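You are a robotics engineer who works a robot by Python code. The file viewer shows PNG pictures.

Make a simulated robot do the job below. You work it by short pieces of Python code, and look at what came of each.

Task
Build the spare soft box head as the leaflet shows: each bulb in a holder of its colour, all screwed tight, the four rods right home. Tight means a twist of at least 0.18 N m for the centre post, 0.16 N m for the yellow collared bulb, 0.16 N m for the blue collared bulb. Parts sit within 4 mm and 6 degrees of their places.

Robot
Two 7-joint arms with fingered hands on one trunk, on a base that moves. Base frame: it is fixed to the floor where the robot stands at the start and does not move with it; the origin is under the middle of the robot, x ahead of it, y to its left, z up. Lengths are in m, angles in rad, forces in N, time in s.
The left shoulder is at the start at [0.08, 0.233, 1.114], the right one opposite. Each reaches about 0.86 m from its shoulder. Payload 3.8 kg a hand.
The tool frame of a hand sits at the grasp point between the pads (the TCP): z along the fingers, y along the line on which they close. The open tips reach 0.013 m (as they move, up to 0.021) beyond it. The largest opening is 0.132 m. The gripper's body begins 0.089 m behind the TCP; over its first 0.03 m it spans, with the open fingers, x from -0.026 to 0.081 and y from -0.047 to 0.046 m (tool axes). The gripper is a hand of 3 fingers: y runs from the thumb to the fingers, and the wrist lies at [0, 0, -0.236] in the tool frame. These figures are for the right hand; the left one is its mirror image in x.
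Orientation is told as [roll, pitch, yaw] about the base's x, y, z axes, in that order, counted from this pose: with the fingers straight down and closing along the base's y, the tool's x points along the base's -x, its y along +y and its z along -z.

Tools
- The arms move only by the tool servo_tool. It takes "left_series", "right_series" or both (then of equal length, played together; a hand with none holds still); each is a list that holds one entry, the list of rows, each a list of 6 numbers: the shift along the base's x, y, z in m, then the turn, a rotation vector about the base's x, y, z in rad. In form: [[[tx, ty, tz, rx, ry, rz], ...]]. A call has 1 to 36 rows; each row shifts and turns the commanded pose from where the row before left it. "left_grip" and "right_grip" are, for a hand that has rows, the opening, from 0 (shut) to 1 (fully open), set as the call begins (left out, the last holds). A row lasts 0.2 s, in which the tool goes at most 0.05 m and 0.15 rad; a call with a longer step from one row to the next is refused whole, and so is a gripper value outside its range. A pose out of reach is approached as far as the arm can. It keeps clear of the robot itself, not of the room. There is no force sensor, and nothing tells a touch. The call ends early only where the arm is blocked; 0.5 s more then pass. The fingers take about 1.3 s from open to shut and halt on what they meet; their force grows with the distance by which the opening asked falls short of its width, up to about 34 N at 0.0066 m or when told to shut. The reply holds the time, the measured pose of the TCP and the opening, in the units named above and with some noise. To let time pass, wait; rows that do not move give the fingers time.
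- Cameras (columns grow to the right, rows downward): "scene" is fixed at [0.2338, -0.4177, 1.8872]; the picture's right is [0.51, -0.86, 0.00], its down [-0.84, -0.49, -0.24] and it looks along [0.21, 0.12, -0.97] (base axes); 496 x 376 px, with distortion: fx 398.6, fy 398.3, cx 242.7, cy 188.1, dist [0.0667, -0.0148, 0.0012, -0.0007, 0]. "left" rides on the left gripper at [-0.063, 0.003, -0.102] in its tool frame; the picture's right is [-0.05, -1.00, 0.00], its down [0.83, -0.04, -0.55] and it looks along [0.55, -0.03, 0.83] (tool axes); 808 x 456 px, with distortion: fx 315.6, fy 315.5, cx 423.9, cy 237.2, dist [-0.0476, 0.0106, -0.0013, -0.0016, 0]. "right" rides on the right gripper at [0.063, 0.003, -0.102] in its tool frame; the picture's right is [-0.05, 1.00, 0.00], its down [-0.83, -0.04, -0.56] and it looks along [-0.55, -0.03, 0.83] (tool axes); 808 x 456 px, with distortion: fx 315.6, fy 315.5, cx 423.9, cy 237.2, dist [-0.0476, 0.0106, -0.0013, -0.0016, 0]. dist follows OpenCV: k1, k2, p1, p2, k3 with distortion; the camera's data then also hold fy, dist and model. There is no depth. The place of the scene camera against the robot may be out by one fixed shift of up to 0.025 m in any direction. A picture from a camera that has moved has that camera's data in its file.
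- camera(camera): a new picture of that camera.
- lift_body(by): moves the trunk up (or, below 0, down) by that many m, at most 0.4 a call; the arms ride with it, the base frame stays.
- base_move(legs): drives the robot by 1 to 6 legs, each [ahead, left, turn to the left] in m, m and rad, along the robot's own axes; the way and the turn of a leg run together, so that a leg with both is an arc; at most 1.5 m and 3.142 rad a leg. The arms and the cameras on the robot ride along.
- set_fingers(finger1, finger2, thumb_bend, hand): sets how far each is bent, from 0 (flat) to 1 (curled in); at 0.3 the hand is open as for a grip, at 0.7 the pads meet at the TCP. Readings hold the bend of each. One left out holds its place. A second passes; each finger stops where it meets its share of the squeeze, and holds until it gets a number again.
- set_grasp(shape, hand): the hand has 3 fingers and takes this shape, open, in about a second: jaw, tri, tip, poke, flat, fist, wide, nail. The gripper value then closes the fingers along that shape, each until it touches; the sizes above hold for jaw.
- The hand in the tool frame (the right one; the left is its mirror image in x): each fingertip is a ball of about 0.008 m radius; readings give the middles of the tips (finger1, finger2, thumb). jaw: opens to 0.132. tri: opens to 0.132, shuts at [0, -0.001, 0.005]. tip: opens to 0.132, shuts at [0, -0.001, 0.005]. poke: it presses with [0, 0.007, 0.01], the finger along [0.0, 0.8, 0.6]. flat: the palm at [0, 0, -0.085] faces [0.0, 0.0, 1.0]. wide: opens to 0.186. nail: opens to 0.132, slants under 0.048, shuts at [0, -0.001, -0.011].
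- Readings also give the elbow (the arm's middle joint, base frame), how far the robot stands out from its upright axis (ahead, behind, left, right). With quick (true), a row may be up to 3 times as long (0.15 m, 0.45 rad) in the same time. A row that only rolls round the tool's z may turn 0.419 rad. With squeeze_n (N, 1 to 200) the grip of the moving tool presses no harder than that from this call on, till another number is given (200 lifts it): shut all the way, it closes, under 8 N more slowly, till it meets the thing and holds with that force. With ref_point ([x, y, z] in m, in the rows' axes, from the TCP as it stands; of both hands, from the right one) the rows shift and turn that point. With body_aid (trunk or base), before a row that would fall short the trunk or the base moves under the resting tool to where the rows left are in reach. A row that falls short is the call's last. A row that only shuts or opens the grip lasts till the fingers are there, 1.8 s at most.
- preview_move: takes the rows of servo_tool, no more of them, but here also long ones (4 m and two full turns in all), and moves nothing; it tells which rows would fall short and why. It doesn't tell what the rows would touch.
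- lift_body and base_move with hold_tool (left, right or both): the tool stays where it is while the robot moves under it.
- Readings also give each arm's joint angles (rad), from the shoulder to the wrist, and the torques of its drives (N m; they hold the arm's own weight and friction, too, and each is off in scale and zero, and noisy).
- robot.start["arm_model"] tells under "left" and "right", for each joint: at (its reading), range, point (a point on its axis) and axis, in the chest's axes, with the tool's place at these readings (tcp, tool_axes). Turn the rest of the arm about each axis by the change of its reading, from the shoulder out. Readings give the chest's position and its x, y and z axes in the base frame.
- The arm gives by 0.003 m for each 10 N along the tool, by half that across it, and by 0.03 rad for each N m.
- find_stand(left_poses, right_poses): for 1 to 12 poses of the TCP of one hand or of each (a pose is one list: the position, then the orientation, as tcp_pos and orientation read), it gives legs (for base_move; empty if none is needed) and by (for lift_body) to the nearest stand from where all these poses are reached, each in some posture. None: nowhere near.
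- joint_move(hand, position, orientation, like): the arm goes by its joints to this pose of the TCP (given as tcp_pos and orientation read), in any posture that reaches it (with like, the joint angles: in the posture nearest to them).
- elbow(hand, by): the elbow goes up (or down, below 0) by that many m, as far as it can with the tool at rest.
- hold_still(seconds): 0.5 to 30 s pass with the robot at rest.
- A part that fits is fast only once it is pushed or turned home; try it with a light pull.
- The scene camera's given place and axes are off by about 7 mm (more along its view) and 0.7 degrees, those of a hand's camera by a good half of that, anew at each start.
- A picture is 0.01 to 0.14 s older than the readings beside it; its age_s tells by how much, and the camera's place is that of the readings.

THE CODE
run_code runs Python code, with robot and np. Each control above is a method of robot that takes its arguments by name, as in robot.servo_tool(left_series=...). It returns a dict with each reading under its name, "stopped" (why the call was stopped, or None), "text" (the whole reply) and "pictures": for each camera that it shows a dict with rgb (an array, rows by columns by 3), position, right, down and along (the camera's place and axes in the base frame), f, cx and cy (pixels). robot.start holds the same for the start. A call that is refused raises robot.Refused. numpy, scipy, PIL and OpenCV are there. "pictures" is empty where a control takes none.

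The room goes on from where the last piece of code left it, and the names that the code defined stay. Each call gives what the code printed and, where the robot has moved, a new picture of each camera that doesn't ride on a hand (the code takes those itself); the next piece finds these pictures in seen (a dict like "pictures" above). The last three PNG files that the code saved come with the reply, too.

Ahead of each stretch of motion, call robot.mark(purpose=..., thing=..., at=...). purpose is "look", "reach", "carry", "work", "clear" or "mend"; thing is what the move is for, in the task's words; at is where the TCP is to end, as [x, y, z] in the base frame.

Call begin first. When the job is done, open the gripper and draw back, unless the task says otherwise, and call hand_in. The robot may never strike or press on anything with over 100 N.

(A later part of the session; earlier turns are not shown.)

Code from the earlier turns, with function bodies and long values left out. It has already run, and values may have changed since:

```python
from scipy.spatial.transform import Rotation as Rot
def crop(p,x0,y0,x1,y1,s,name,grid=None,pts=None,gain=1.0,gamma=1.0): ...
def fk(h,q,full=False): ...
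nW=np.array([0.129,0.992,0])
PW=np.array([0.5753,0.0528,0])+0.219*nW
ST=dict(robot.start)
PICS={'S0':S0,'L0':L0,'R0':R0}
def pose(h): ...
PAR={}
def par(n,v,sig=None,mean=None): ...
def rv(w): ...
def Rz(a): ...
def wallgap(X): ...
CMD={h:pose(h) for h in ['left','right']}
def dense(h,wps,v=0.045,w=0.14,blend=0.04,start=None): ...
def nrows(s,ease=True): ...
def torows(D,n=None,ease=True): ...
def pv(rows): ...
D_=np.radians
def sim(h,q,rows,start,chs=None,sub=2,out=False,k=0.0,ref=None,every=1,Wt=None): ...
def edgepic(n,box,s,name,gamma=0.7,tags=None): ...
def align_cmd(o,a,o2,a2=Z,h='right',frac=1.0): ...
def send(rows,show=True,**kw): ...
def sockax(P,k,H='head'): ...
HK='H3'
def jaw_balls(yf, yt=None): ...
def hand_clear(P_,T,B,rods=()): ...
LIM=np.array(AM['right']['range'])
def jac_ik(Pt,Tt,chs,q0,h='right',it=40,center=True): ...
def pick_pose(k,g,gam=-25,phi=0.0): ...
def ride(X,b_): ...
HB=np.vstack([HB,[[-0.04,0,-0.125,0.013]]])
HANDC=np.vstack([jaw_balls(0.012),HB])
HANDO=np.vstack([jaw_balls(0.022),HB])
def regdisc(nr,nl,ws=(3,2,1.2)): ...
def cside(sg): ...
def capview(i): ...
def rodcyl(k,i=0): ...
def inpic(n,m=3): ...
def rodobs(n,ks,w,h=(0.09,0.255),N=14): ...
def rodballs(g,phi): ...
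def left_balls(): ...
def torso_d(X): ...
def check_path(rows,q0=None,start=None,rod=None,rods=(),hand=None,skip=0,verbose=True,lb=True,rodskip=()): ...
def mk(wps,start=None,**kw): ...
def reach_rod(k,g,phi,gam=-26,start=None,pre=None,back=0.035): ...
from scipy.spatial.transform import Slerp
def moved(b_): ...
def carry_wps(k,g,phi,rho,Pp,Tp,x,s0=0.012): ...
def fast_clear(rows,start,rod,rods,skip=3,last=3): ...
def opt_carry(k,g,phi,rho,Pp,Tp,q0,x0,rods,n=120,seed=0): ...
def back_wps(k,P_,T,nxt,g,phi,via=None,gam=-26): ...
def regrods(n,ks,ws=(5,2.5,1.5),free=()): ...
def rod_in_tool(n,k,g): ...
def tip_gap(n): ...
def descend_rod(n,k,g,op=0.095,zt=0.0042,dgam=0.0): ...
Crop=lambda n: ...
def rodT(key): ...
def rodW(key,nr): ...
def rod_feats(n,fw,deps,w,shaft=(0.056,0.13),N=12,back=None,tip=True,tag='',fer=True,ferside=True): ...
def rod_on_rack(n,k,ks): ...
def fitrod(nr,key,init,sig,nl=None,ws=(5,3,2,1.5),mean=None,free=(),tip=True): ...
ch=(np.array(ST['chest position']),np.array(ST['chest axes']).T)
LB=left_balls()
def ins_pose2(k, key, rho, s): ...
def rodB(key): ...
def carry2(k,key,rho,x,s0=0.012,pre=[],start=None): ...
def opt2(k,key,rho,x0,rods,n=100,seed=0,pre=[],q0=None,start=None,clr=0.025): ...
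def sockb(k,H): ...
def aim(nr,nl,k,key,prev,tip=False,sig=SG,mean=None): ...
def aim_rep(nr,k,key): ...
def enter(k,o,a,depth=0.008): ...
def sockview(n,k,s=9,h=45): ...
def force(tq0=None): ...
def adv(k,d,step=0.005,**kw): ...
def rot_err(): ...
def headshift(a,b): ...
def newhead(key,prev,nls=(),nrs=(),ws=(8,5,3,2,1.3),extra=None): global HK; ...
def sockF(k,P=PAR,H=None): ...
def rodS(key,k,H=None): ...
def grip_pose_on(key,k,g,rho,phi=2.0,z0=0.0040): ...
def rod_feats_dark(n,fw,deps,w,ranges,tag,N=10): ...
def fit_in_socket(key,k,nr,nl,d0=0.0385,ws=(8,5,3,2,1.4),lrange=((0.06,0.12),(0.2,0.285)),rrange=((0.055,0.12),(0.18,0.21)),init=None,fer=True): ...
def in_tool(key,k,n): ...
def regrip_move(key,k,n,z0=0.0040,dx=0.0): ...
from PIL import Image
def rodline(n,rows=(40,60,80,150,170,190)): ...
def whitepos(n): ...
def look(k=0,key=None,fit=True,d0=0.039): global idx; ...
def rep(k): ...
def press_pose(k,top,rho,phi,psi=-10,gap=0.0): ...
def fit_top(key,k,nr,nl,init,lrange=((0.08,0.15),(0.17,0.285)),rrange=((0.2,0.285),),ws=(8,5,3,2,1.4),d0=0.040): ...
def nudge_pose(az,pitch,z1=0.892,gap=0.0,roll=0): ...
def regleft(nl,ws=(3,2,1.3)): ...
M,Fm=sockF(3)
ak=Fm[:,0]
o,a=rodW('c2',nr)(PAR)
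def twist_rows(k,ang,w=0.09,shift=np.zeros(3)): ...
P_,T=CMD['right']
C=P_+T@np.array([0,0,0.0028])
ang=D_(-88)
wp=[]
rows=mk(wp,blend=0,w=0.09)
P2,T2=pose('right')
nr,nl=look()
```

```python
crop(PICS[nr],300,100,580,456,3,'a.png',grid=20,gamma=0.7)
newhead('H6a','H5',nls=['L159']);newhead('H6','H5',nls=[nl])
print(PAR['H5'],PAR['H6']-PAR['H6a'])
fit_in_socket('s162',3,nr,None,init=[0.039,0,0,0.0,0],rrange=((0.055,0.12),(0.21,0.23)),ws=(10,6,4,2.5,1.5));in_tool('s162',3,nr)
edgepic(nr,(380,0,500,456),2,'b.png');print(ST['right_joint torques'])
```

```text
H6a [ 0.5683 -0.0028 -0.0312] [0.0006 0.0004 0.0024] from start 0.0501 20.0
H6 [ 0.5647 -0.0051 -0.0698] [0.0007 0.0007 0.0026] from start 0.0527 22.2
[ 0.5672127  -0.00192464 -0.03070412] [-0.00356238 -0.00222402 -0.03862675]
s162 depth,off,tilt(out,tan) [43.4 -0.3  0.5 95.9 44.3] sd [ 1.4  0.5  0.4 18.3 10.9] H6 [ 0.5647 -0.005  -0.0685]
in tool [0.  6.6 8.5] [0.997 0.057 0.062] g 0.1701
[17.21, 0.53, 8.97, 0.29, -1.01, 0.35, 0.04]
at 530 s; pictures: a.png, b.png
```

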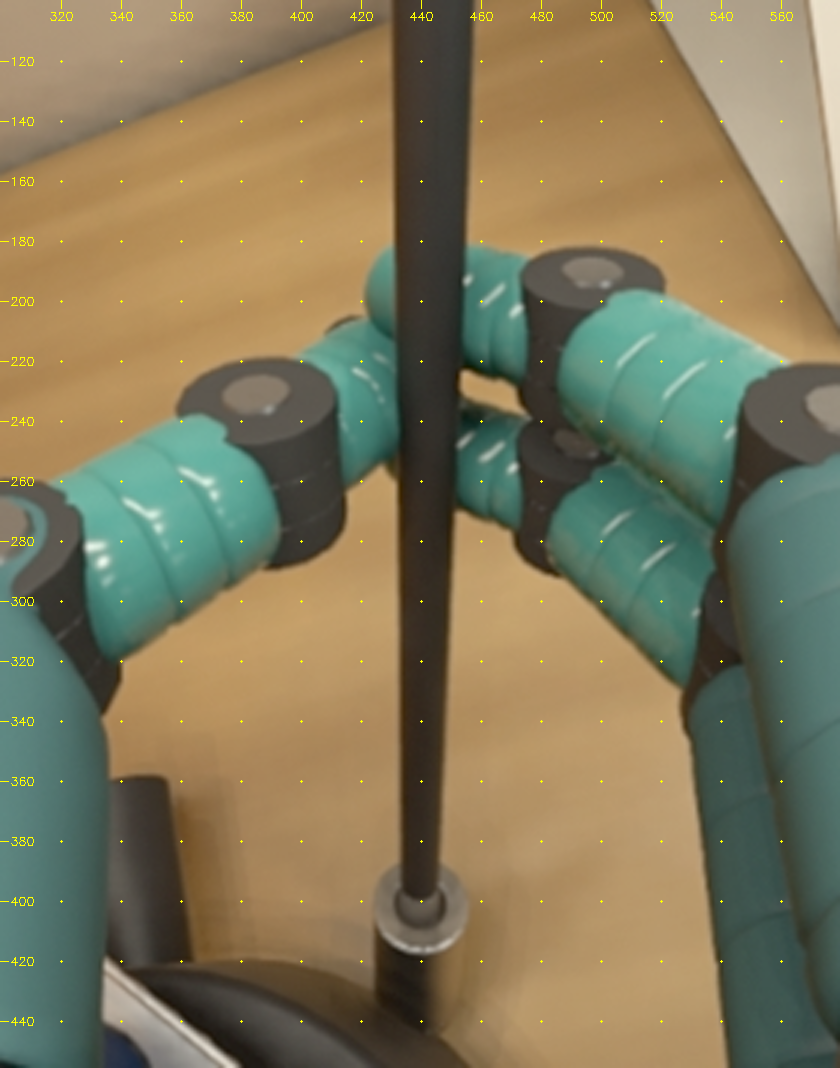

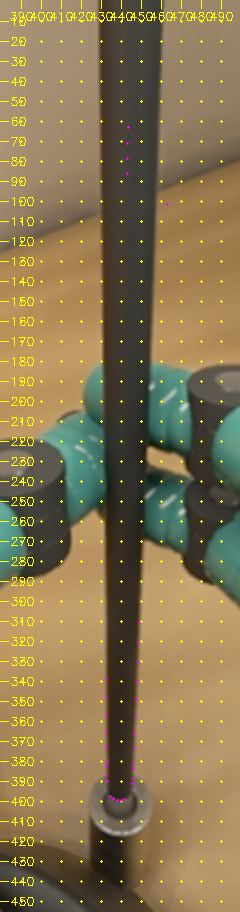

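```python
P_,T=CMD['right']
robot.mark(purpose='clear',thing='rod',at=(P_-T[:,2]*0.04).round(4).tolist())
rows=np.r_[np.zeros((2,6)),mk([(P_-T[:,2]*0.012,None,0.006)])]
r=send({'right':rows},right_grip=0.22,show=False);print(ST['right_fingertips'])
nr,nl=look();print(headshift('L162',nl))
newhead('H7','H6',nls=[nl])
fit_in_socket('s163',3,nr,nl,init=[0.039,0,0,0.03,0],rrange=((0.055,0.14),(0.2,0.23)),lrange=((0.235,0.285),),ws=(10,6,4,2.5,1.5));in_tool('s163',3,nr)
edgepic(nr,(340,0,540,456),2,'a.png');edgepic(nl,(300,0,620,300),4,'b.png');None
```

```text
[[0.0114, 0.0234, 0.0048], [-0.0115, 0.023, 0.0053], [0.0002, -0.0233, 0.0043]]
L163 [189.26, 199.67, 210.07, 248.32, 258.9, 269.4] 26.45 tool [ 0.6707 -0.1235  1.0158]
(array([ 0.21, -0.12]), array([ 0.06, -0.3 ]), array([-0.06, -0.01]))
H7 [ 0.5654 -0.0038 -0.0673] [0.0007 0.0007 0.0026] from start 0.0513 22.1
s163 depth,off,tilt(out,tan) [38.6  0.1 -0.3 18.7 -9. ] sd [1.8 0.5 0.4 8.1 4.4] H7 [ 0.5653 -0.0041 -0.0686]
in tool [ 0.  10.8 11.7] [ 0.998  0.056 -0.034] g 0.1662
at 533 s; pictures: scene, a.png, b.png
```

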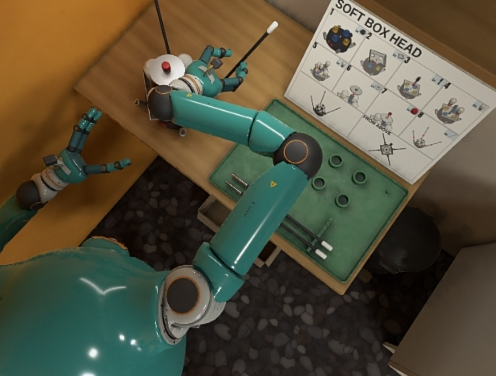

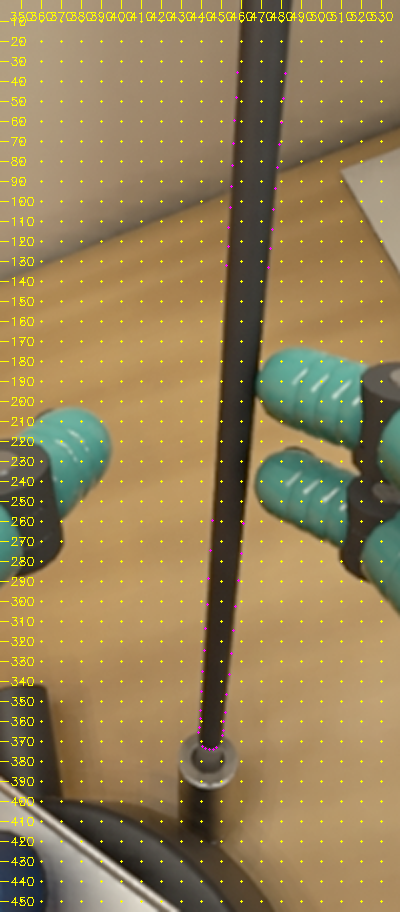

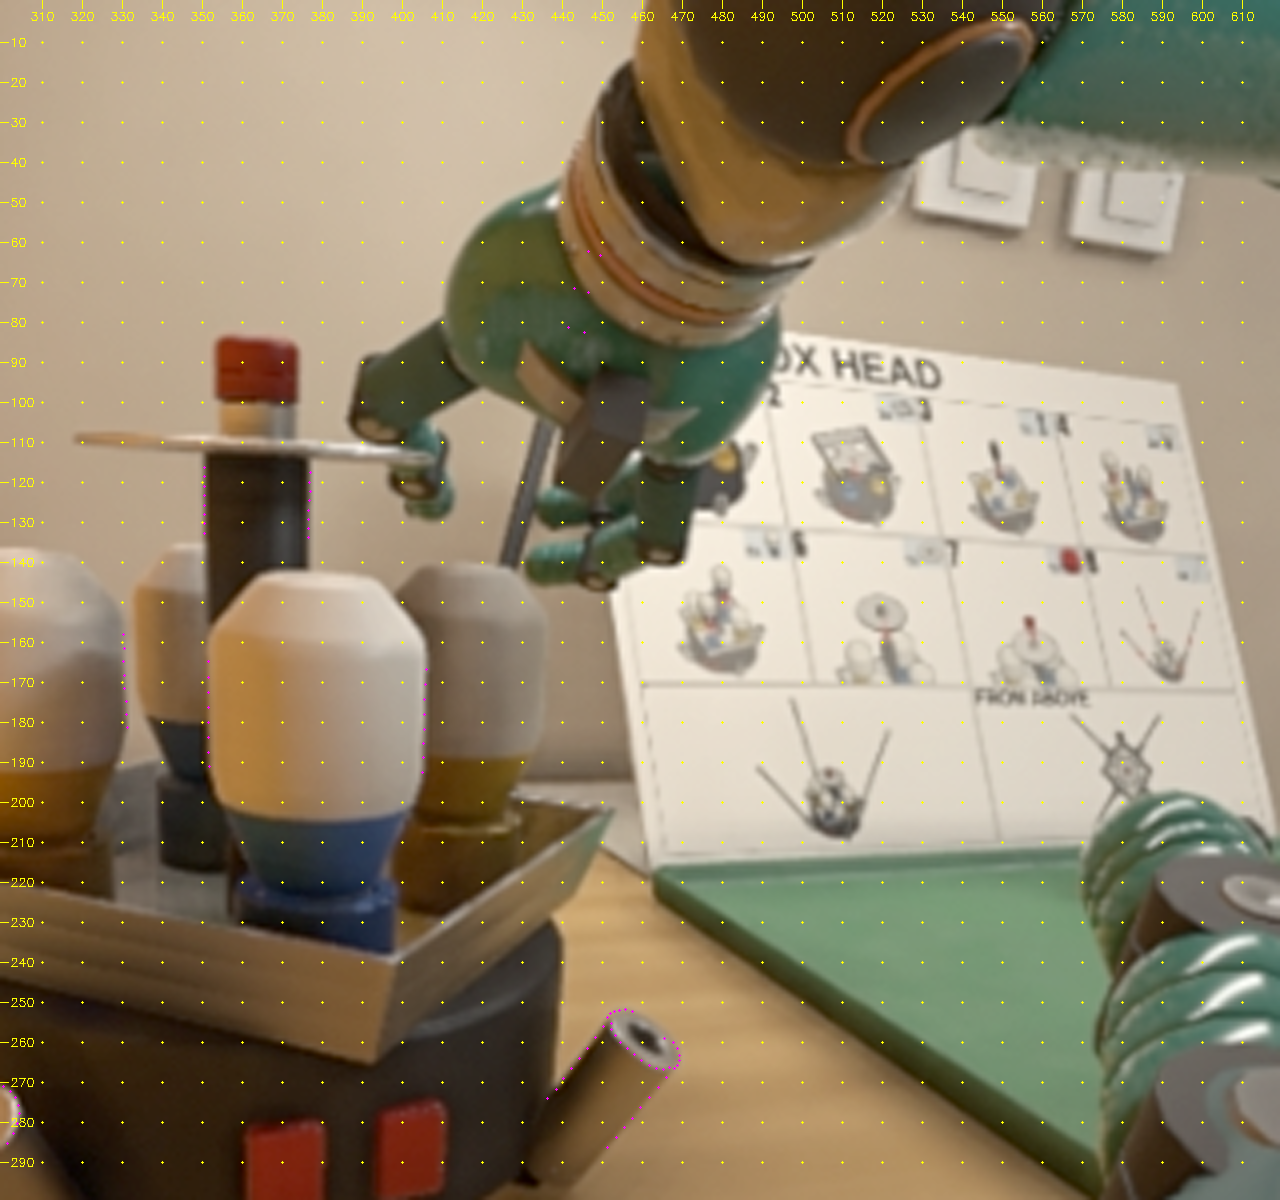

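```python
print(PICS['R123'].keys())
G=globals()
for k_,v_ in list(G.items()):
    if isinstance(v_,(list,dict)) and not k_.startswith('_') and len(v_)>20: print(k_,type(v_).__name__,len(v_))
Image.fromarray(np.concatenate([crop(PICS[n],330,120,530,330,3,None,grid=20,gamma=0.7) for n in ['R122','R123','R124']],1)).save('a.png')
Image.fromarray(np.concatenate([np.concatenate([crop(PICS[n],130,40,400,330,2,None,grid=20,gamma=0.7) for n in ns],1) for ns in (['L120','L121','L122'],['L123','L124','L125'])],0)).save('b.png')
```

```text
dict_keys(['position', 'right', 'down', 'along', 'f', 'cx', 'cy', 'fy', 'dist', 'model', 'age_s', 'rgb', 'cam', 'tcp', 'cmd', 'R', 'deps', 'stand'])
r dict 28
F dict 33
names list 33
W dict 33
ST dict 34
PICS dict 257
PAR dict 359
PRI dict 358
OBS list 1270
EDG dict 702
FO dict 35
LOGS list 42
pp list 66
L list 93
G dict 585
RES list 27
L_ list 131
at 533 s; pictures: a.png, b.png
```

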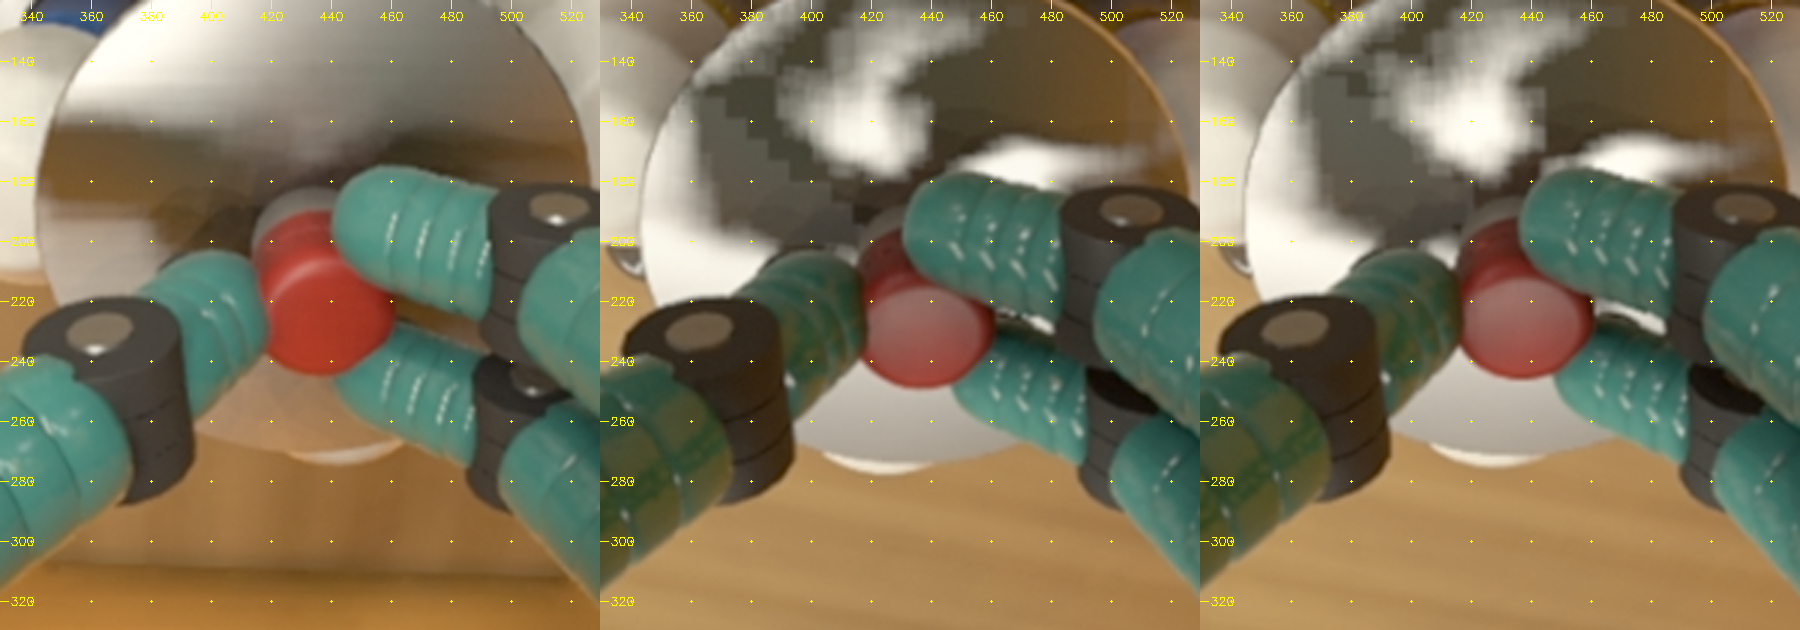

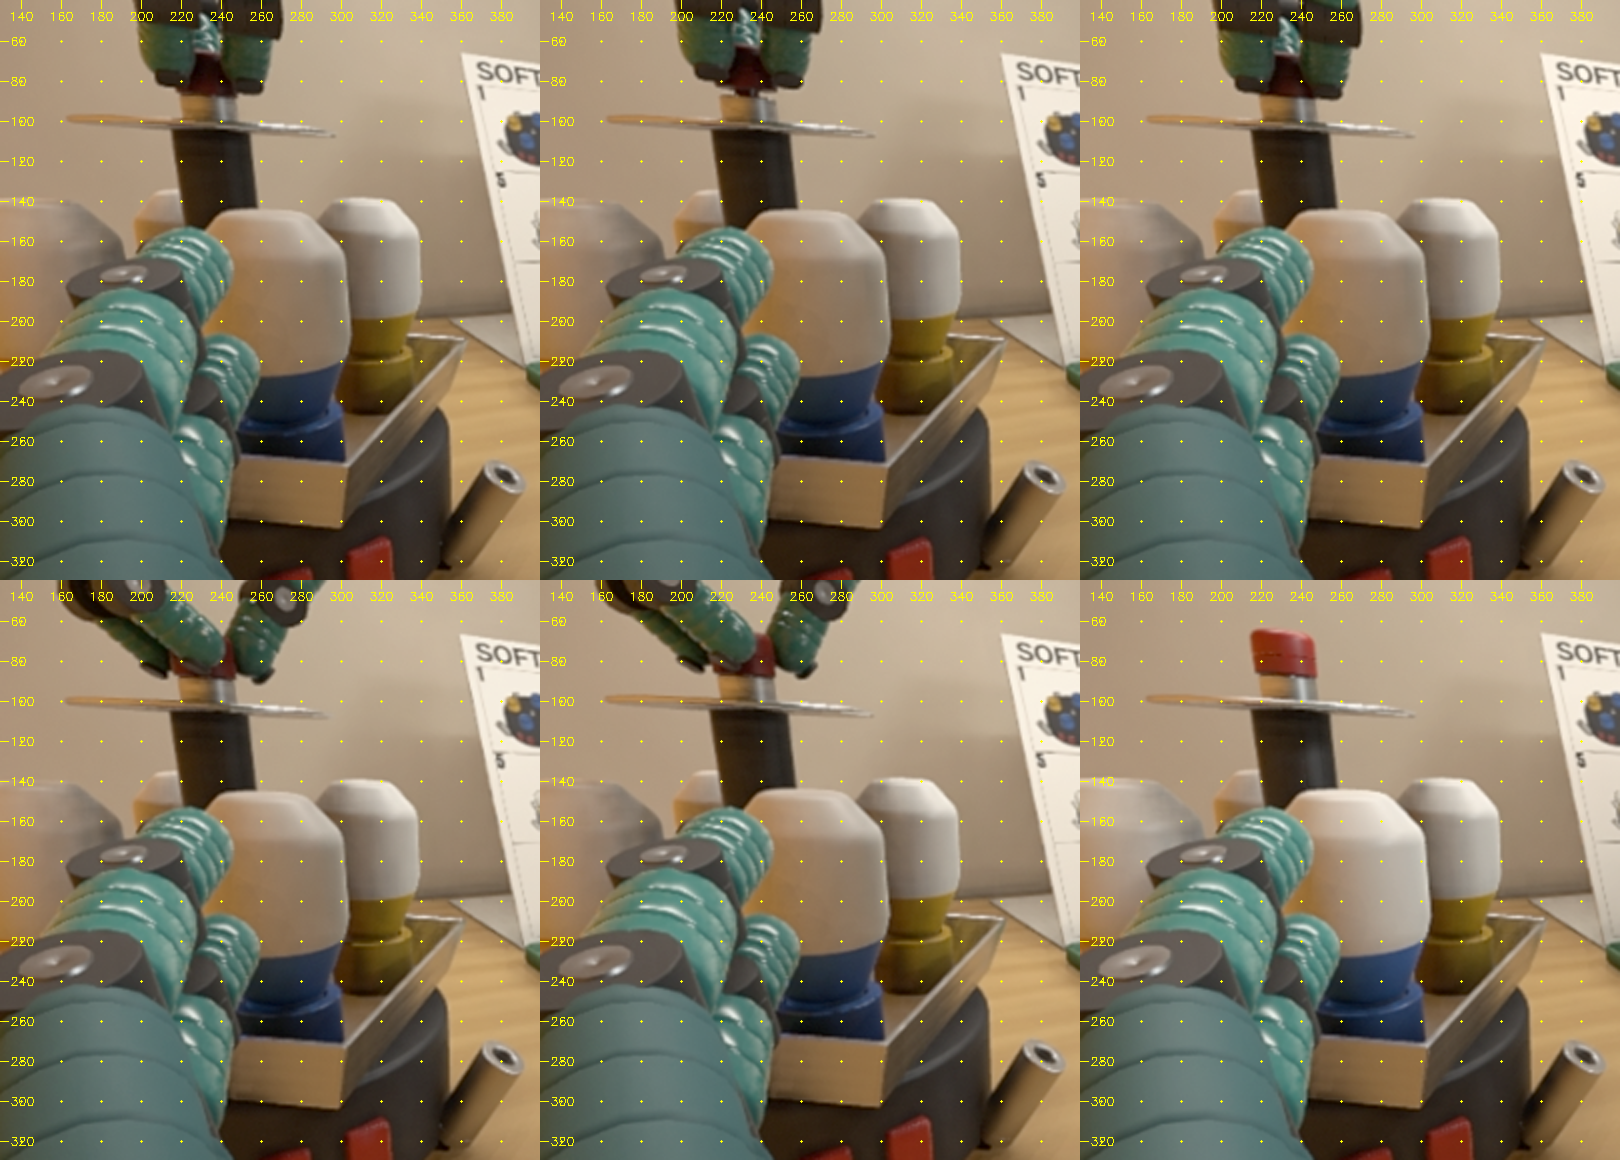

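```python
print(ST['left_joint angles'],ST['left_elbow'],ST['left_tcp_pos'],ST['left_orientation'],wallgap(np.array(ST['left_elbow'])),nW,PW,LIM,ch)
print(robot.start['left_tcp_pos'],robot.start['left_orientation'],robot.start['left_joint angles'],robot.start['left_elbow'])
print(CMD['left'])
```

```text
[0.433, 0.592, -0.412, 2.382, -2.421, 0.243, -1.688] [-0.1033, 0.2362, 0.8147] [0.3627, 0.0376, 0.9869] [-3.126, -1.326, 2.673] 0.12139799500000002 [0.129 0.992 0.   ] [0.603551 0.270048 0.      ] [[-1.15192  2.96706]
 [-0.40143  2.56563]
 [-2.56563  2.56563]
 [ 0.03491  2.51327]
 [-2.86234  2.86234]
 [-2.00713  2.00713]
 [-3.00197  3.00197]] (array([ 0.0168, -0.1538,  1.0988]), array([[ 0.8104, -0.4616,  0.3608],
       [ 0.4217,  0.8871,  0.1877],
       [-0.4067,  0.    ,  0.9136]]))
[0.5071, -0.0394, 1.0798] [0.0, 0.001, -0.001] [2.168, 0.476, -0.937, 1.204, -1.51, 2.002, -0.318] [0.3948, 0.2093, 1.19]
(array([0.3608, 0.0362, 0.9856]), array([[ 0.2153679 ,  0.44330492,  0.87011345],
       [-0.10901852,  0.89636789, -0.42969707],
       [-0.97042858, -0.00231552,  0.24137731]]))
at 533 s; pictures: none, as the robot has not moved
```

```python
LB0=LB.copy()
def left_balls_at(q,P_,T,w=0.132):
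    B=np.vstack([jaw_balls(w/2+0.008),HB])*np.array([-1,1,1,1]);pts=ch[0]+fk('left',q,True)[2]@ch[1].T
    return np.vstack([np.c_[P_+B[:,:3]@T.T,B[:,3]],[[*(pts[3]+t*(pts[5]-pts[3])),0.05] for t in np.linspace(0,1,7)]])
ql=np.array(ST['left_joint angles']);PL,TL=CMD['left']
for tgt,yaw in [((0.26,0.09,0.84),15),((0.25,0.10,0.80),15),((0.24,0.12,0.80),20),((0.22,0.10,0.76),15)]:
    T1=Rz(D_(yaw))@TL;d_=dense('left',[(np.array(tgt),T1)]);rows=np.array(torows(d_,nrows(d_[2])));tr=sim('left',ql,rows,CMD['left'],k=0)
    print(tgt,yaw,tr[-1][0].round(2),tr[-1][1].round(3),'gap',min(wallgap(t[1]) for t in tr).round(3),'err',round(max(t[2] for t in tr),4));B_=left_balls_at(tr[-1][0],np.array(tgt),T1);print('  hand wall',(wallgap(B_[:,:3])-B_[:,3]).min().round(3),'torso',(torso_d(B_[:,:3])-B_[:,3]).min().round(3))
LB=B_
P_,T=CMD['right'];g=0.165;Pp,Tp=pick_pose('B',g,-26,2.0);S_=Slerp([0,1],Rot.from_matrix([T,Tp]));ak=sockax(PAR,3,HK)
print('angle',Rot.from_matrix(Tp@T.T).magnitude())
w=[(P_-T[:,2]*0.02+ak*0.015+T[:,1]*0.002,None,0.02),(np.array([0.60,-0.2,1.06]),S_(0.25).as_matrix()),(Pp-Tp[:,2]*0.10,Tp),(Pp-Tp[:,2]*0.035,None,0.025)]
rows=mk(w,blend=0.05);r_=check_path(rows,rods=(0,3),hand=HANDO,skip=2);print(r_['Q'][::3].round(2))
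for rho in (-30,-45,-60,-75,-90,-105,-120):
    Pi,Ti=ins_pose2(1,'tmp',rho,-0.038);out=[]
    for q0 in ([1.7,0.8,-1.1,2.1,0.5,-0.7,2.2],[1.7,0.8,-1.1,2.1,-2.5,0.7,-0.9],[1.2,0.5,-0.5,2.1,1.5,-0.7,1.2],[1.2,0.5,-0.5,2.1,-1.5,0.7,-1.9]):
        q,err,mg,pts=jac_ik(Pi,Ti,ch,q0);out.append((q.round(2).tolist(),round(err,3),round(mg,2)))
    print(rho,hand_clear(Pi,Ti,HANDC,(0,3)));[print('    ',o_) for o_ in out]
```

```text
(0.26, 0.09, 0.84) 15 [-0.01  0.72 -0.53  2.2  -2.57 -0.39 -1.83] [-0.246  0.211  0.852] gap 0.127 err 0.0
  hand wall 0.115 torso 0.134
(0.25, 0.1, 0.8) 15 [ 0.02  0.76 -0.6   2.06 -2.58 -0.55 -1.8 ] [-0.24   0.224  0.856] gap 0.124 err 0.0
  hand wall 0.101 torso 0.151
(0.24, 0.12, 0.8) 20 [-0.06  0.72 -0.53  2.07 -2.59 -0.56 -1.82] [-0.258  0.204  0.857] gap 0.126 err 0.0
  hand wall 0.099 torso 0.146
(0.22, 0.1, 0.76) 15 [ 0.    0.78 -0.68  1.93 -2.62 -0.72 -1.78] [-0.246  0.226  0.861] gap 0.123 err 0.0
  hand wall 0.1 torso 0.156
angle 1.9164554704167243
 n 19 qend [ 1.65  2.03 -1.47  1.95  2.18 -1.54 -2.31] margin [0.89 0.54 1.1  0.47 0.65 0.01 0.44] minJ4 1.81 step [0.05 0.08 0.07 0.06 0.15 0.08 0.07] err 0.0
    {'h-table': (3, 18), 'h-rod3': (23, 2)}
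[[ 1.97  1.14 -1.46  1.98  0.65 -1.8  -2.56]
 [ 2.02  1.2  -1.35  2.04  0.88 -1.93 -2.51]
 [ 2.08  1.34 -1.27  2.03  1.3  -2.   -2.33]
 [ 2.01  1.52 -1.21  1.99  1.61 -1.96 -2.2 ]
 [ 1.9   1.74 -1.22  1.94  1.88 -1.87 -2.18]
 [ 1.77  1.94 -1.32  1.84  2.14 -1.77 -2.26]
 [ 1.67  2.02 -1.45  1.92  2.19 -1.58 -2.31]]
-30 (np.float64(0.026387218768321723), 'bulb')
     ([1.84, 1.12, -1.27, 1.93, 1.63, -0.43, 1.31], np.float64(0.0), np.float64(0.59))
     ([1.83, 1.12, -1.27, 1.93, -1.51, 0.44, -1.84], np.float64(0.0), np.float64(0.59))
     ([1.41, 0.87, -0.65, 1.91, 1.4, -0.89, 1.26], np.float64(0.0), np.float64(0.6))
     ([1.46, 0.92, -0.73, 1.91, -1.71, 0.82, -1.86], np.float64(0.0), np.float64(0.6))
-45 (np.float64(0.042294805895059344), 'bulb')
     ([1.53, 1.0, -0.93, 2.12, 0.81, -0.74, 1.91], np.float64(0.0), np.float64(0.39))
     ([1.43, 0.93, -0.8, 2.12, -2.3, 0.83, -1.34], np.float64(0.0), np.float64(0.4))
     ([1.32, 0.82, -0.64, 2.11, 0.85, -0.95, 1.66], np.float64(0.0), np.float64(0.4))
     ([1.35, 0.85, -0.68, 2.11, -2.29, 0.91, -1.44], np.float64(0.0), np.float64(0.4))
-60 (np.float64(0.05670475202927725), 'bulb')
     ([1.31, 0.75, -0.75, 2.23, 0.36, -1.11, 2.0], np.float64(0.0), np.float64(0.28))
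     ([1.23, 0.65, -0.64, 2.23, -2.78, 1.16, -1.29], np.float64(0.0), np.float64(0.08))
     ([1.22, 0.64, -0.63, 2.23, 0.36, -1.16, 1.84], np.float64(0.0), np.float64(0.29))
     ([1.22, 0.65, -0.63, 2.23, -2.78, 1.16, -1.29], np.float64(0.0), np.float64(0.08))
-75 (np.float64(0.06000823419885996), 'bulb')
     ([1.18, 0.5, -0.75, 2.25, -0.09, -1.33, 1.96], np.float64(0.0), np.float64(0.27))
     ([2.36, 0.77, -2.0, 2.28, -2.86, 1.37, 0.15], np.float64(0.115), np.float64(0.0))
     ([1.12, 0.41, -0.67, 2.24, -0.1, -1.32, 1.84], np.float64(0.0), np.float64(0.27))
     ([2.23, 0.81, -1.86, 2.29, -2.86, 1.37, 0.01], np.float64(0.122), np.float64(0.0))
-90 (np.float64(0.06590579202490601), 'bulb')
     ([1.05, 0.24, -0.77, 2.16, -0.55, -1.37, 1.89], np.float64(0.0), np.float64(0.35))
     ([2.63, 0.34, -2.28, 2.17, -2.77, 1.62, 0.61], np.float64(0.0), np.float64(0.09))
     ([1.04, 0.22, -0.75, 2.16, -0.56, -1.36, 1.87], np.float64(0.0), np.float64(0.35))
     ([2.63, 0.34, -2.28, 2.17, -2.77, 1.62, 0.61], np.float64(0.0), np.float64(0.09))
-105 (np.float64(0.07575404083653797), 'bulb')
     ([1.02, 0.09, -0.84, 1.99, -0.95, -1.41, 2.0], np.float64(0.0), np.float64(0.49))
     ([2.63, 0.13, -2.27, 1.99, -2.49, 1.79, 0.68], np.float64(0.0), np.float64(0.21))
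     ([1.02, 0.09, -0.84, 1.99, -0.95, -1.4, 2.0], np.float64(0.0), np.float64(0.49))
     ([2.63, 0.13, -2.27, 1.99, -2.49, 1.79, 0.68], np.float64(0.0), np.float64(0.21))
-120 (np.float64(0.08310687966886587), 'bulb')
     ([1.05, -0.03, -0.87, 1.74, -1.26, -1.5, 2.17], np.float64(0.0), np.float64(0.37))
     ([2.61, -0.07, -2.31, 1.74, -2.21, 1.88, 0.72], np.float64(0.0), np.float64(0.13))
     ([1.05, -0.03, -0.87, 1.74, -1.26, -1.5, 2.17], np.float64(0.0), np.float64(0.37))
     ([2.61, -0.07, -2.31, 1.74, -2.21, 1.88, 0.72], np.float64(0.0), np.float64(0.13))
at 533 s; pictures: none, as the robot has not moved
```

```python
LB=LB0.copy()
P_,T=CMD['right'];ak=sockax(PAR,3,HK)
par('f3',[0.039,0.0003,0,0.034,0],[.01,.0005,.0005,.04,.04])
for g2,r0,r1 in [(0.2,125,30),(0.23,125,30),(0.26,125,30),(0.23,135,40)]:
    wp=[(P_-T[:,2]*0.012+ak*0.015+T[:,1]*0.004,None,0.02)]
    for f in np.linspace(0,1,6)[1:]:
        Pg,Tg=grip_pose_on('f3',3,0.185+(g2-0.185)*min(1,2*f),32+(r0-32)*f,phi=0,z0=0.0044+0.02*(1-f**3));wp.append((Pg,Tg))
    rows=mk(wp,blend=0.0);print(g2,r0,r1);r_=check_path(rows,rods=(0,3),hand=np.vstack([jaw_balls(0.023),HB]),skip=2)
    wp=[grip_pose_on('f3',3,g2,rr_,phi=0,z0=0.0044) for rr_ in np.linspace(r0,r1,12)[1:]]
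    rows=mk(wp,start=r_['end'],blend=0,w=0.09);r2=check_path(rows,q0=r_['q'],start=r_['end'],rods=(0,))
```

```text
0.2 125 30
 n 14 qend [ 1.39  1.57 -1.44  1.6  -1.99 -0.93 -0.65] margin [0.98 0.81 1.09 0.2  0.87 0.19 0.43] minJ4 1.6 step [0.09 0.11 0.03 0.15 0.37 0.19 0.33] err 0.0
    {'h-rod3': (4, 13), 'arm-table': (35, 13), 'h-table': (37, 13)}
 n 20 qend [ 1.99  1.18 -1.42  1.92  0.69 -1.82 -2.59] margin [0.98 0.85 1.11 0.27 0.87 0.18 0.41] minJ4 1.6 step [0.06 0.06 0.02 0.09 0.25 0.11 0.23] err 0.0
    {'arm-table': (39, 0), 'h-table': (41, 0)}
0.23 125 30
 n 14 qend [ 1.41  1.61 -1.42  1.58 -2.03 -0.91 -0.56] margin [0.98 0.75 1.11 0.22 0.83 0.19 0.43] minJ4 1.58 step [0.09 0.12 0.03 0.15 0.42 0.2  0.38] err 0.0
    {'h-rod3': (4, 13)}
 n 20 qend [ 2.04  1.22 -1.42  1.91  0.73 -1.79 -2.64] margin [0.93 0.79 1.13 0.29 0.83 0.21 0.36] minJ4 1.58 step [0.07 0.06 0.03 0.09 0.28 0.12 0.26] err 0.0
    {}
0.26 125 30
 n 14 qend [ 1.46  1.64 -1.41  1.55 -2.08 -0.9  -0.47] margin [0.98 0.7  1.11 0.24 0.79 0.19 0.43] minJ4 1.55 step [0.09 0.13 0.02 0.15 0.49 0.22 0.45] err 0.0
    {'h-rod3': (3, 13)}
 n 20 qend [ 2.09  1.26 -1.43  1.88  0.76 -1.76 -2.71] margin [0.88 0.75 1.14 0.32 0.79 0.24 0.3 ] minJ4 1.55 step [0.07 0.06 0.03 0.1  0.33 0.13 0.3 ] err 0.0
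    {}
0.23 135 40
 n 15 qend [ 1.43  1.49 -1.44  1.36 -2.19 -1.13 -0.4 ] margin [0.98 0.75 1.11 0.22 0.67 0.19 0.43] minJ4 1.36 step [0.09 0.12 0.03 0.17 0.44 0.21 0.39] err 0.0
    {'h-rod3': (5, 14), 'arm-leaflet': (42, 14), 'arm-table': (44, 14), 'h-leaflet': (44, 14), 'h-table': (46, 14)}
 n 20 qend [ 1.99  1.34 -1.42  2.04  0.63 -1.64 -2.63] margin [0.97 0.79 1.13 0.29 0.67 0.37 0.38] minJ4 1.36 step [0.07 0.06 0.03 0.11 0.28 0.12 0.26] err 0.0
    {'arm-table': (48, 0)}
at 533 s; pictures: none, as the robot has not moved
```

```python
g2,r0,r1=0.22,130,35
wp=[(P_-T[:,2]*0.012+ak*0.015+T[:,1]*0.004,None,0.02)]
for f in np.linspace(0,1,6)[1:]:
    Pg,Tg=grip_pose_on('f3',3,0.185+(g2-0.185)*min(1,2*f),32+(r0-32)*f,phi=0,z0=0.0044+0.02*(1-f**3));wp.append((Pg,Tg))
rows=mk(wp,blend=0.0,w=0.12);check_path(rows,rods=(0,3),hand=np.vstack([jaw_balls(0.023),HB]),skip=2);assert pv({'right':rows})
robot.mark(purpose='mend',thing='rod',at=Pg.round(4).tolist())
r=send({'right':rows})
nr,nl=look();print(headshift('L163',nl))
fit_in_socket('s164',3,nr,nl,init=[0.039,0,0,0.03,0],rrange=((0.06,0.18),(0.25,0.28)),lrange=((0.15,0.18),(0.245,0.285),),ws=(8,5,3,2,1.4),fer=False);in_tool('s164',3,nr)
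edgepic(nr,(340,0,540,456),2,'a.png');edgepic(nl,(300,0,620,300),4,'b.png');None
```

```text
n 17 qend [ 1.42  1.54 -1.44  1.48 -2.11 -1.02 -0.5 ] margin [0.98 0.77 1.11 0.21 0.75 0.19 0.43] minJ4 1.48 step [0.07 0.1  0.02 0.14 0.35 0.17 0.31] err 0.0
    {'h-rod3': (4, 16), 'arm-table': (43, 16), 'h-table': (45, 16)}
preview 17 rows: every row is in reach
t536.7 right n=17 [ 0.6984 -0.1596  1.0501] [-2.272, 1.022, 2.289] err mm [ 1.3  0.9 -0.7] mrad [ 1. -1.  4.] w 0.0285 elb [0.4289, -0.531, 1.1116] 
   q [1.431, 1.534, -1.47, 1.468, -2.107, -1.04, -0.504] tq [11.78, 8.34, 7.43, -0.48, 0.71, -0.64, -0.09] chest [0.0155, -0.1547, 1.101]
L164 [189.41, 199.82, 210.27, 248.4, 259.0, 269.58] 26.4 tool [ 0.6993 -0.16    1.0485]
(array([ 0.03, -0.  ]), array([0.01, 0.14]), array([15.81, 14.42]))
s164 depth,off,tilt(out,tan) [38.5 -0.1  0.1 37.6 -0.9] sd [10.   0.4  0.4  2.2  2.2] H7 [ 0.5653 -0.0041 -0.0686]
in tool [ 0.  -2.2  3.3] [ 1.     0.002 -0.004] g 0.2186
at 537 s; pictures: scene, a.png, b.png
```

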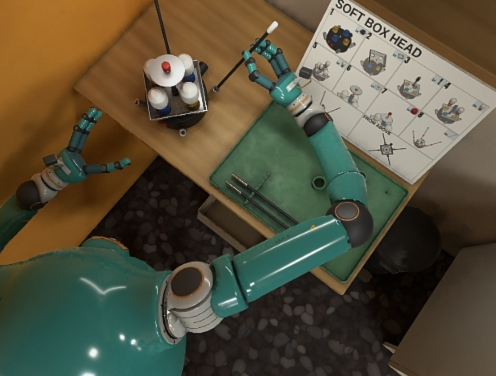

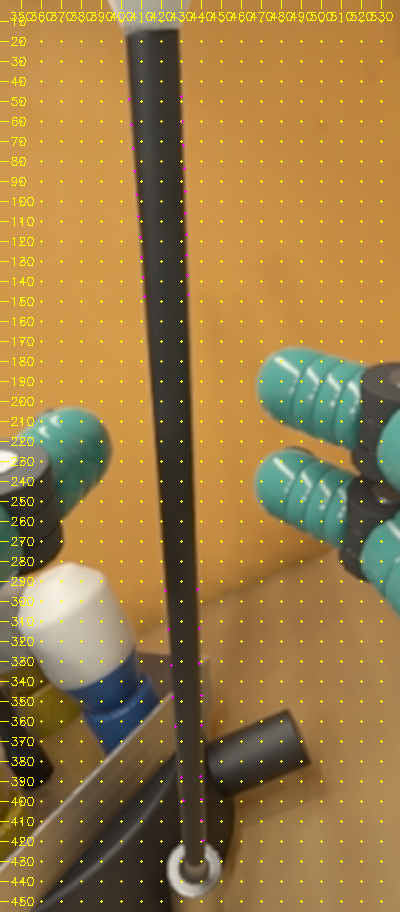

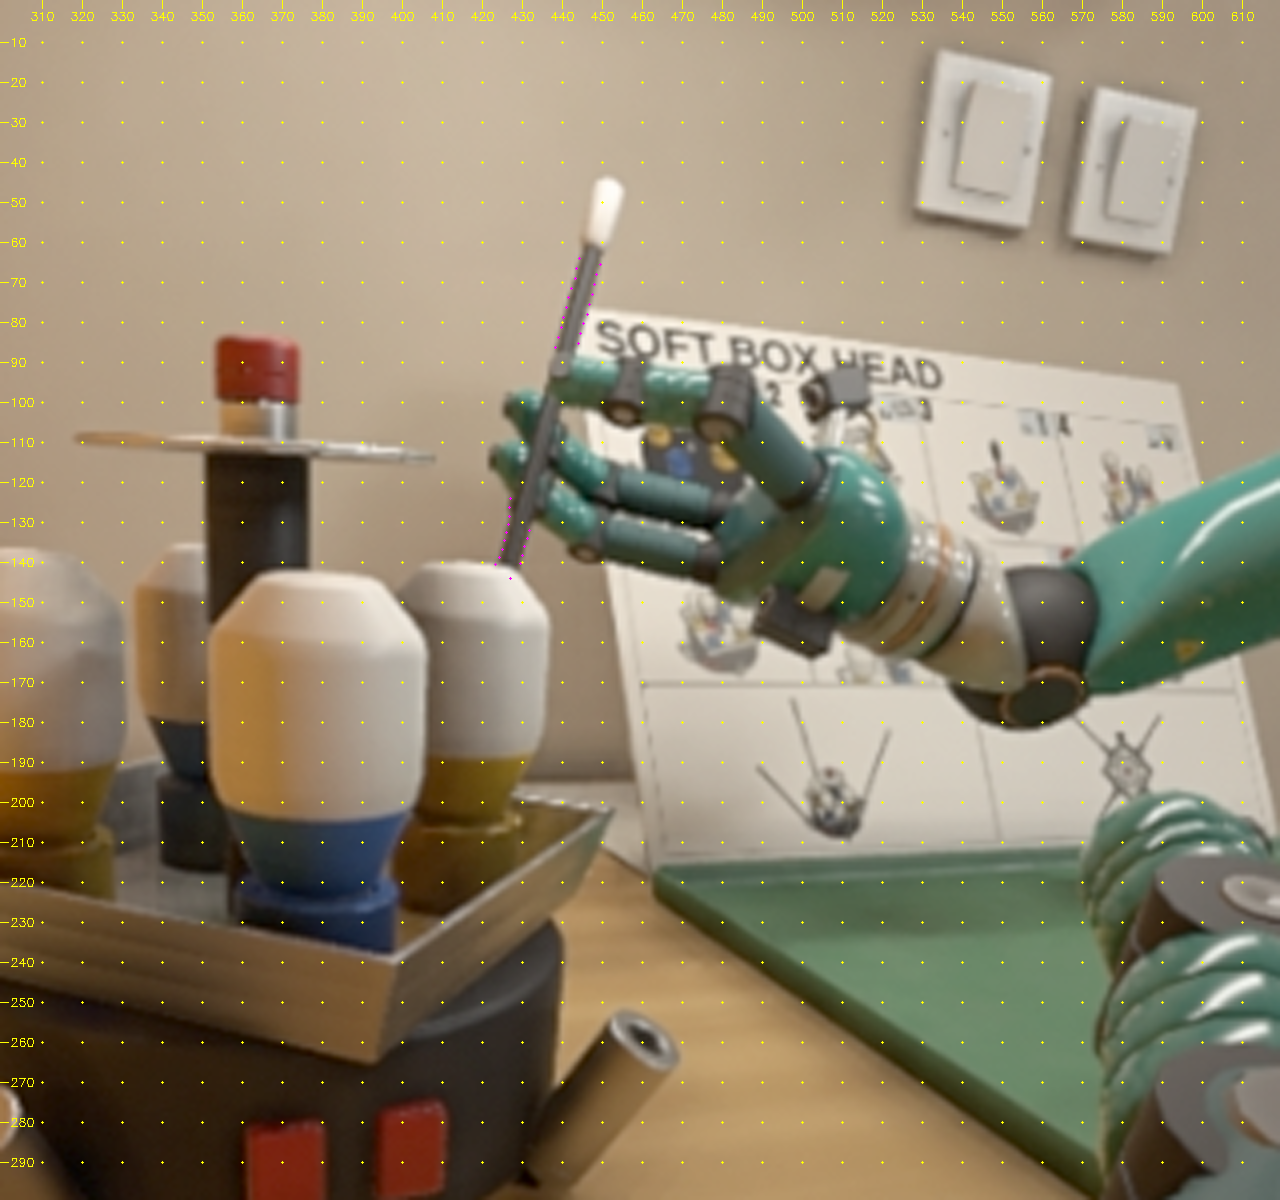

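```python
P_,T=CMD['right']
robot.mark(purpose='work',thing='rod',at=P_.round(4).tolist())
r=send({'right':np.r_[mk([(P_-T[:,1]*0.002,None,0.002)]),np.zeros((3,6))]},right_grip=0.0,squeeze_n=200,show=False);print(ST['right_fingertips'],ST['right_gripper_width'])
TQ0=np.array(ST['right_joint torques'])
M,Fm=sockF(3);an=Fm@np.array([1,0.011,0]);an/=np.linalg.norm(an);o,a=rodS('s164',3)(PAR)
P1,T1=align_cmd(o,a,M-an*0.0385,an)
r=send({'right':mk([(P1-an*0.003,T1,0.003)])},show=False);rep(3)
nr,nl=look()
fit_in_socket('s165',3,nr,nl,init=[0.039,0,0,0.01,0],rrange=((0.06,0.18),(0.25,0.28)),lrange=((0.15,0.18),(0.25,0.285),),ws=(8,5,3,2,1.4),fer=False);in_tool('s165',3,nr)
crop(PICS[nr],370,150,500,290,6,'b.png',grid=10,gamma=0.7);None
```

```text
[[0.0124, 0.0095, 0.0063], [-0.0121, 0.0097, 0.0065], [-0.0005, -0.0117, 0.0049]] 0.0003
t 539.0 F axial 3.5 F tool yz [-2.8  3.1] lag mm 1.5 lat [-1.   3.7] rot [9. 4. 2.] w 0.0006 [[0.0126, 0.0007, 0.0017], [-0.0114, 0.0014, 0.0028], [0.0002, 0.0013, -0.0014]]
L165 [172.46, 192.17, 206.89, 250.45, 253.0, 273.13] 34.85 tool [ 0.6915 -0.1527  1.0543]
s165 depth,off,tilt(out,tan) [ 38.5  -0.1  -0.   53.4 -37.7] sd [10.   0.4  0.4  2.4  2.8] H7 [ 0.5653 -0.0041 -0.0686]
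in tool [  0.    4.3 -10.8] [ 0.998  0.007 -0.056] g 0.2182
at 539 s; pictures: scene, b.png
```

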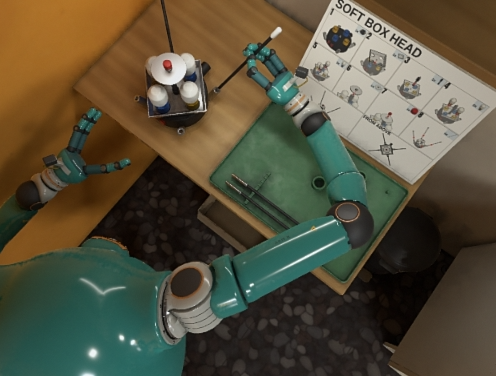

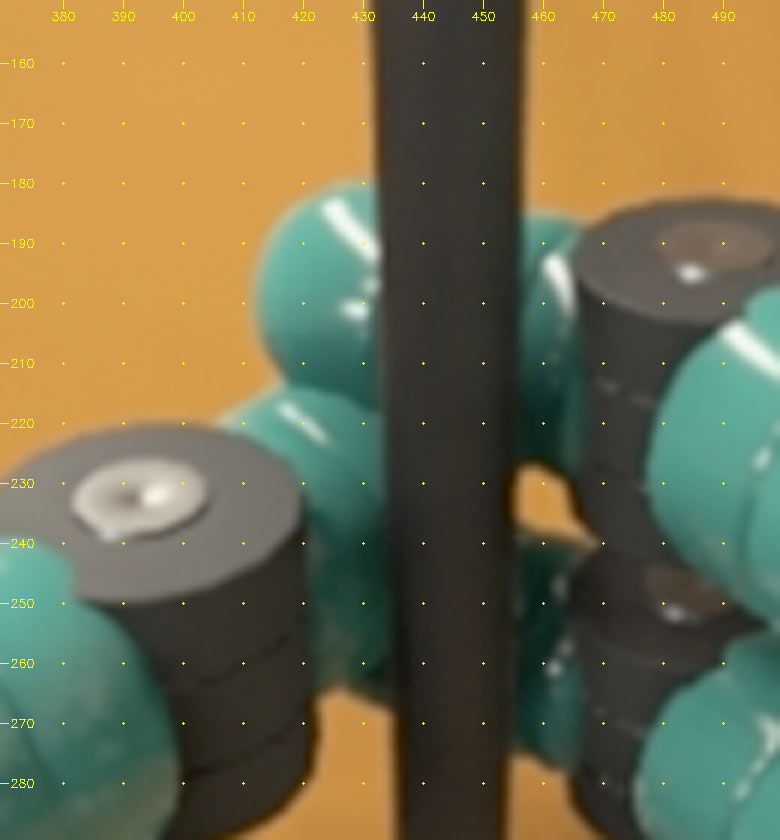

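```python
robot.mark(purpose='mend',thing='rod',at=CMD['right'][0].round(4).tolist())
P_,T=CMD['right']
r=send({'right':np.r_[np.zeros((1,6)),mk([(P_-T[:,2]*0.006+T[:,1]*0.004,None,0.004)])]},right_grip=0.12,show=False);print(ST['right_fingertips'],ST['right_gripper_width'])
nr,nl=look();print(headshift('L164',nl))
newhead('H8','H7',nls=[nl],ws=(12,8,5,3,2,1.3))
fit_in_socket('s166',3,nr,nl,init=[0.039,0,0,0.03,0],rrange=((0.06,0.18),(0.25,0.28)),lrange=((0.15,0.18),(0.25,0.285),),ws=(12,8,5,3,2,1.4),fer=False);in_tool('s166',3,nr)
edgepic(nr,(340,0,540,456),2,'a.png');edgepic(nl,(200,0,520,340),4,'b.png');None
```

```text
[[0.0128, 0.015, 0.0045], [-0.0123, 0.0161, 0.0045], [0.0003, -0.0165, 0.004]] 0.015
L166 [172.29, 192.17, 207.12, 248.77, 252.17, 272.2] 35.3 tool [ 0.696  -0.1625  1.0474]
(array([-2.28,  0.29]), array([-4.98,  1.09]), array([0.72, 0.39]))
H8 [ 0.5695 -0.0033 -0.1258] [0.0007 0.0007 0.0027] from start 0.0505 25.4
s166 depth,off,tilt(out,tan) [38.5 -0.2  0.1 38.2 -0.6] sd [10.   0.4  0.4  2.   2.2] H8 [ 0.5689 -0.0039 -0.1266]
in tool [ 0.  -5.5 -1. ] [ 0.999 -0.001 -0.042] g 0.2161
at 541 s; pictures: scene, a.png, b.png
```

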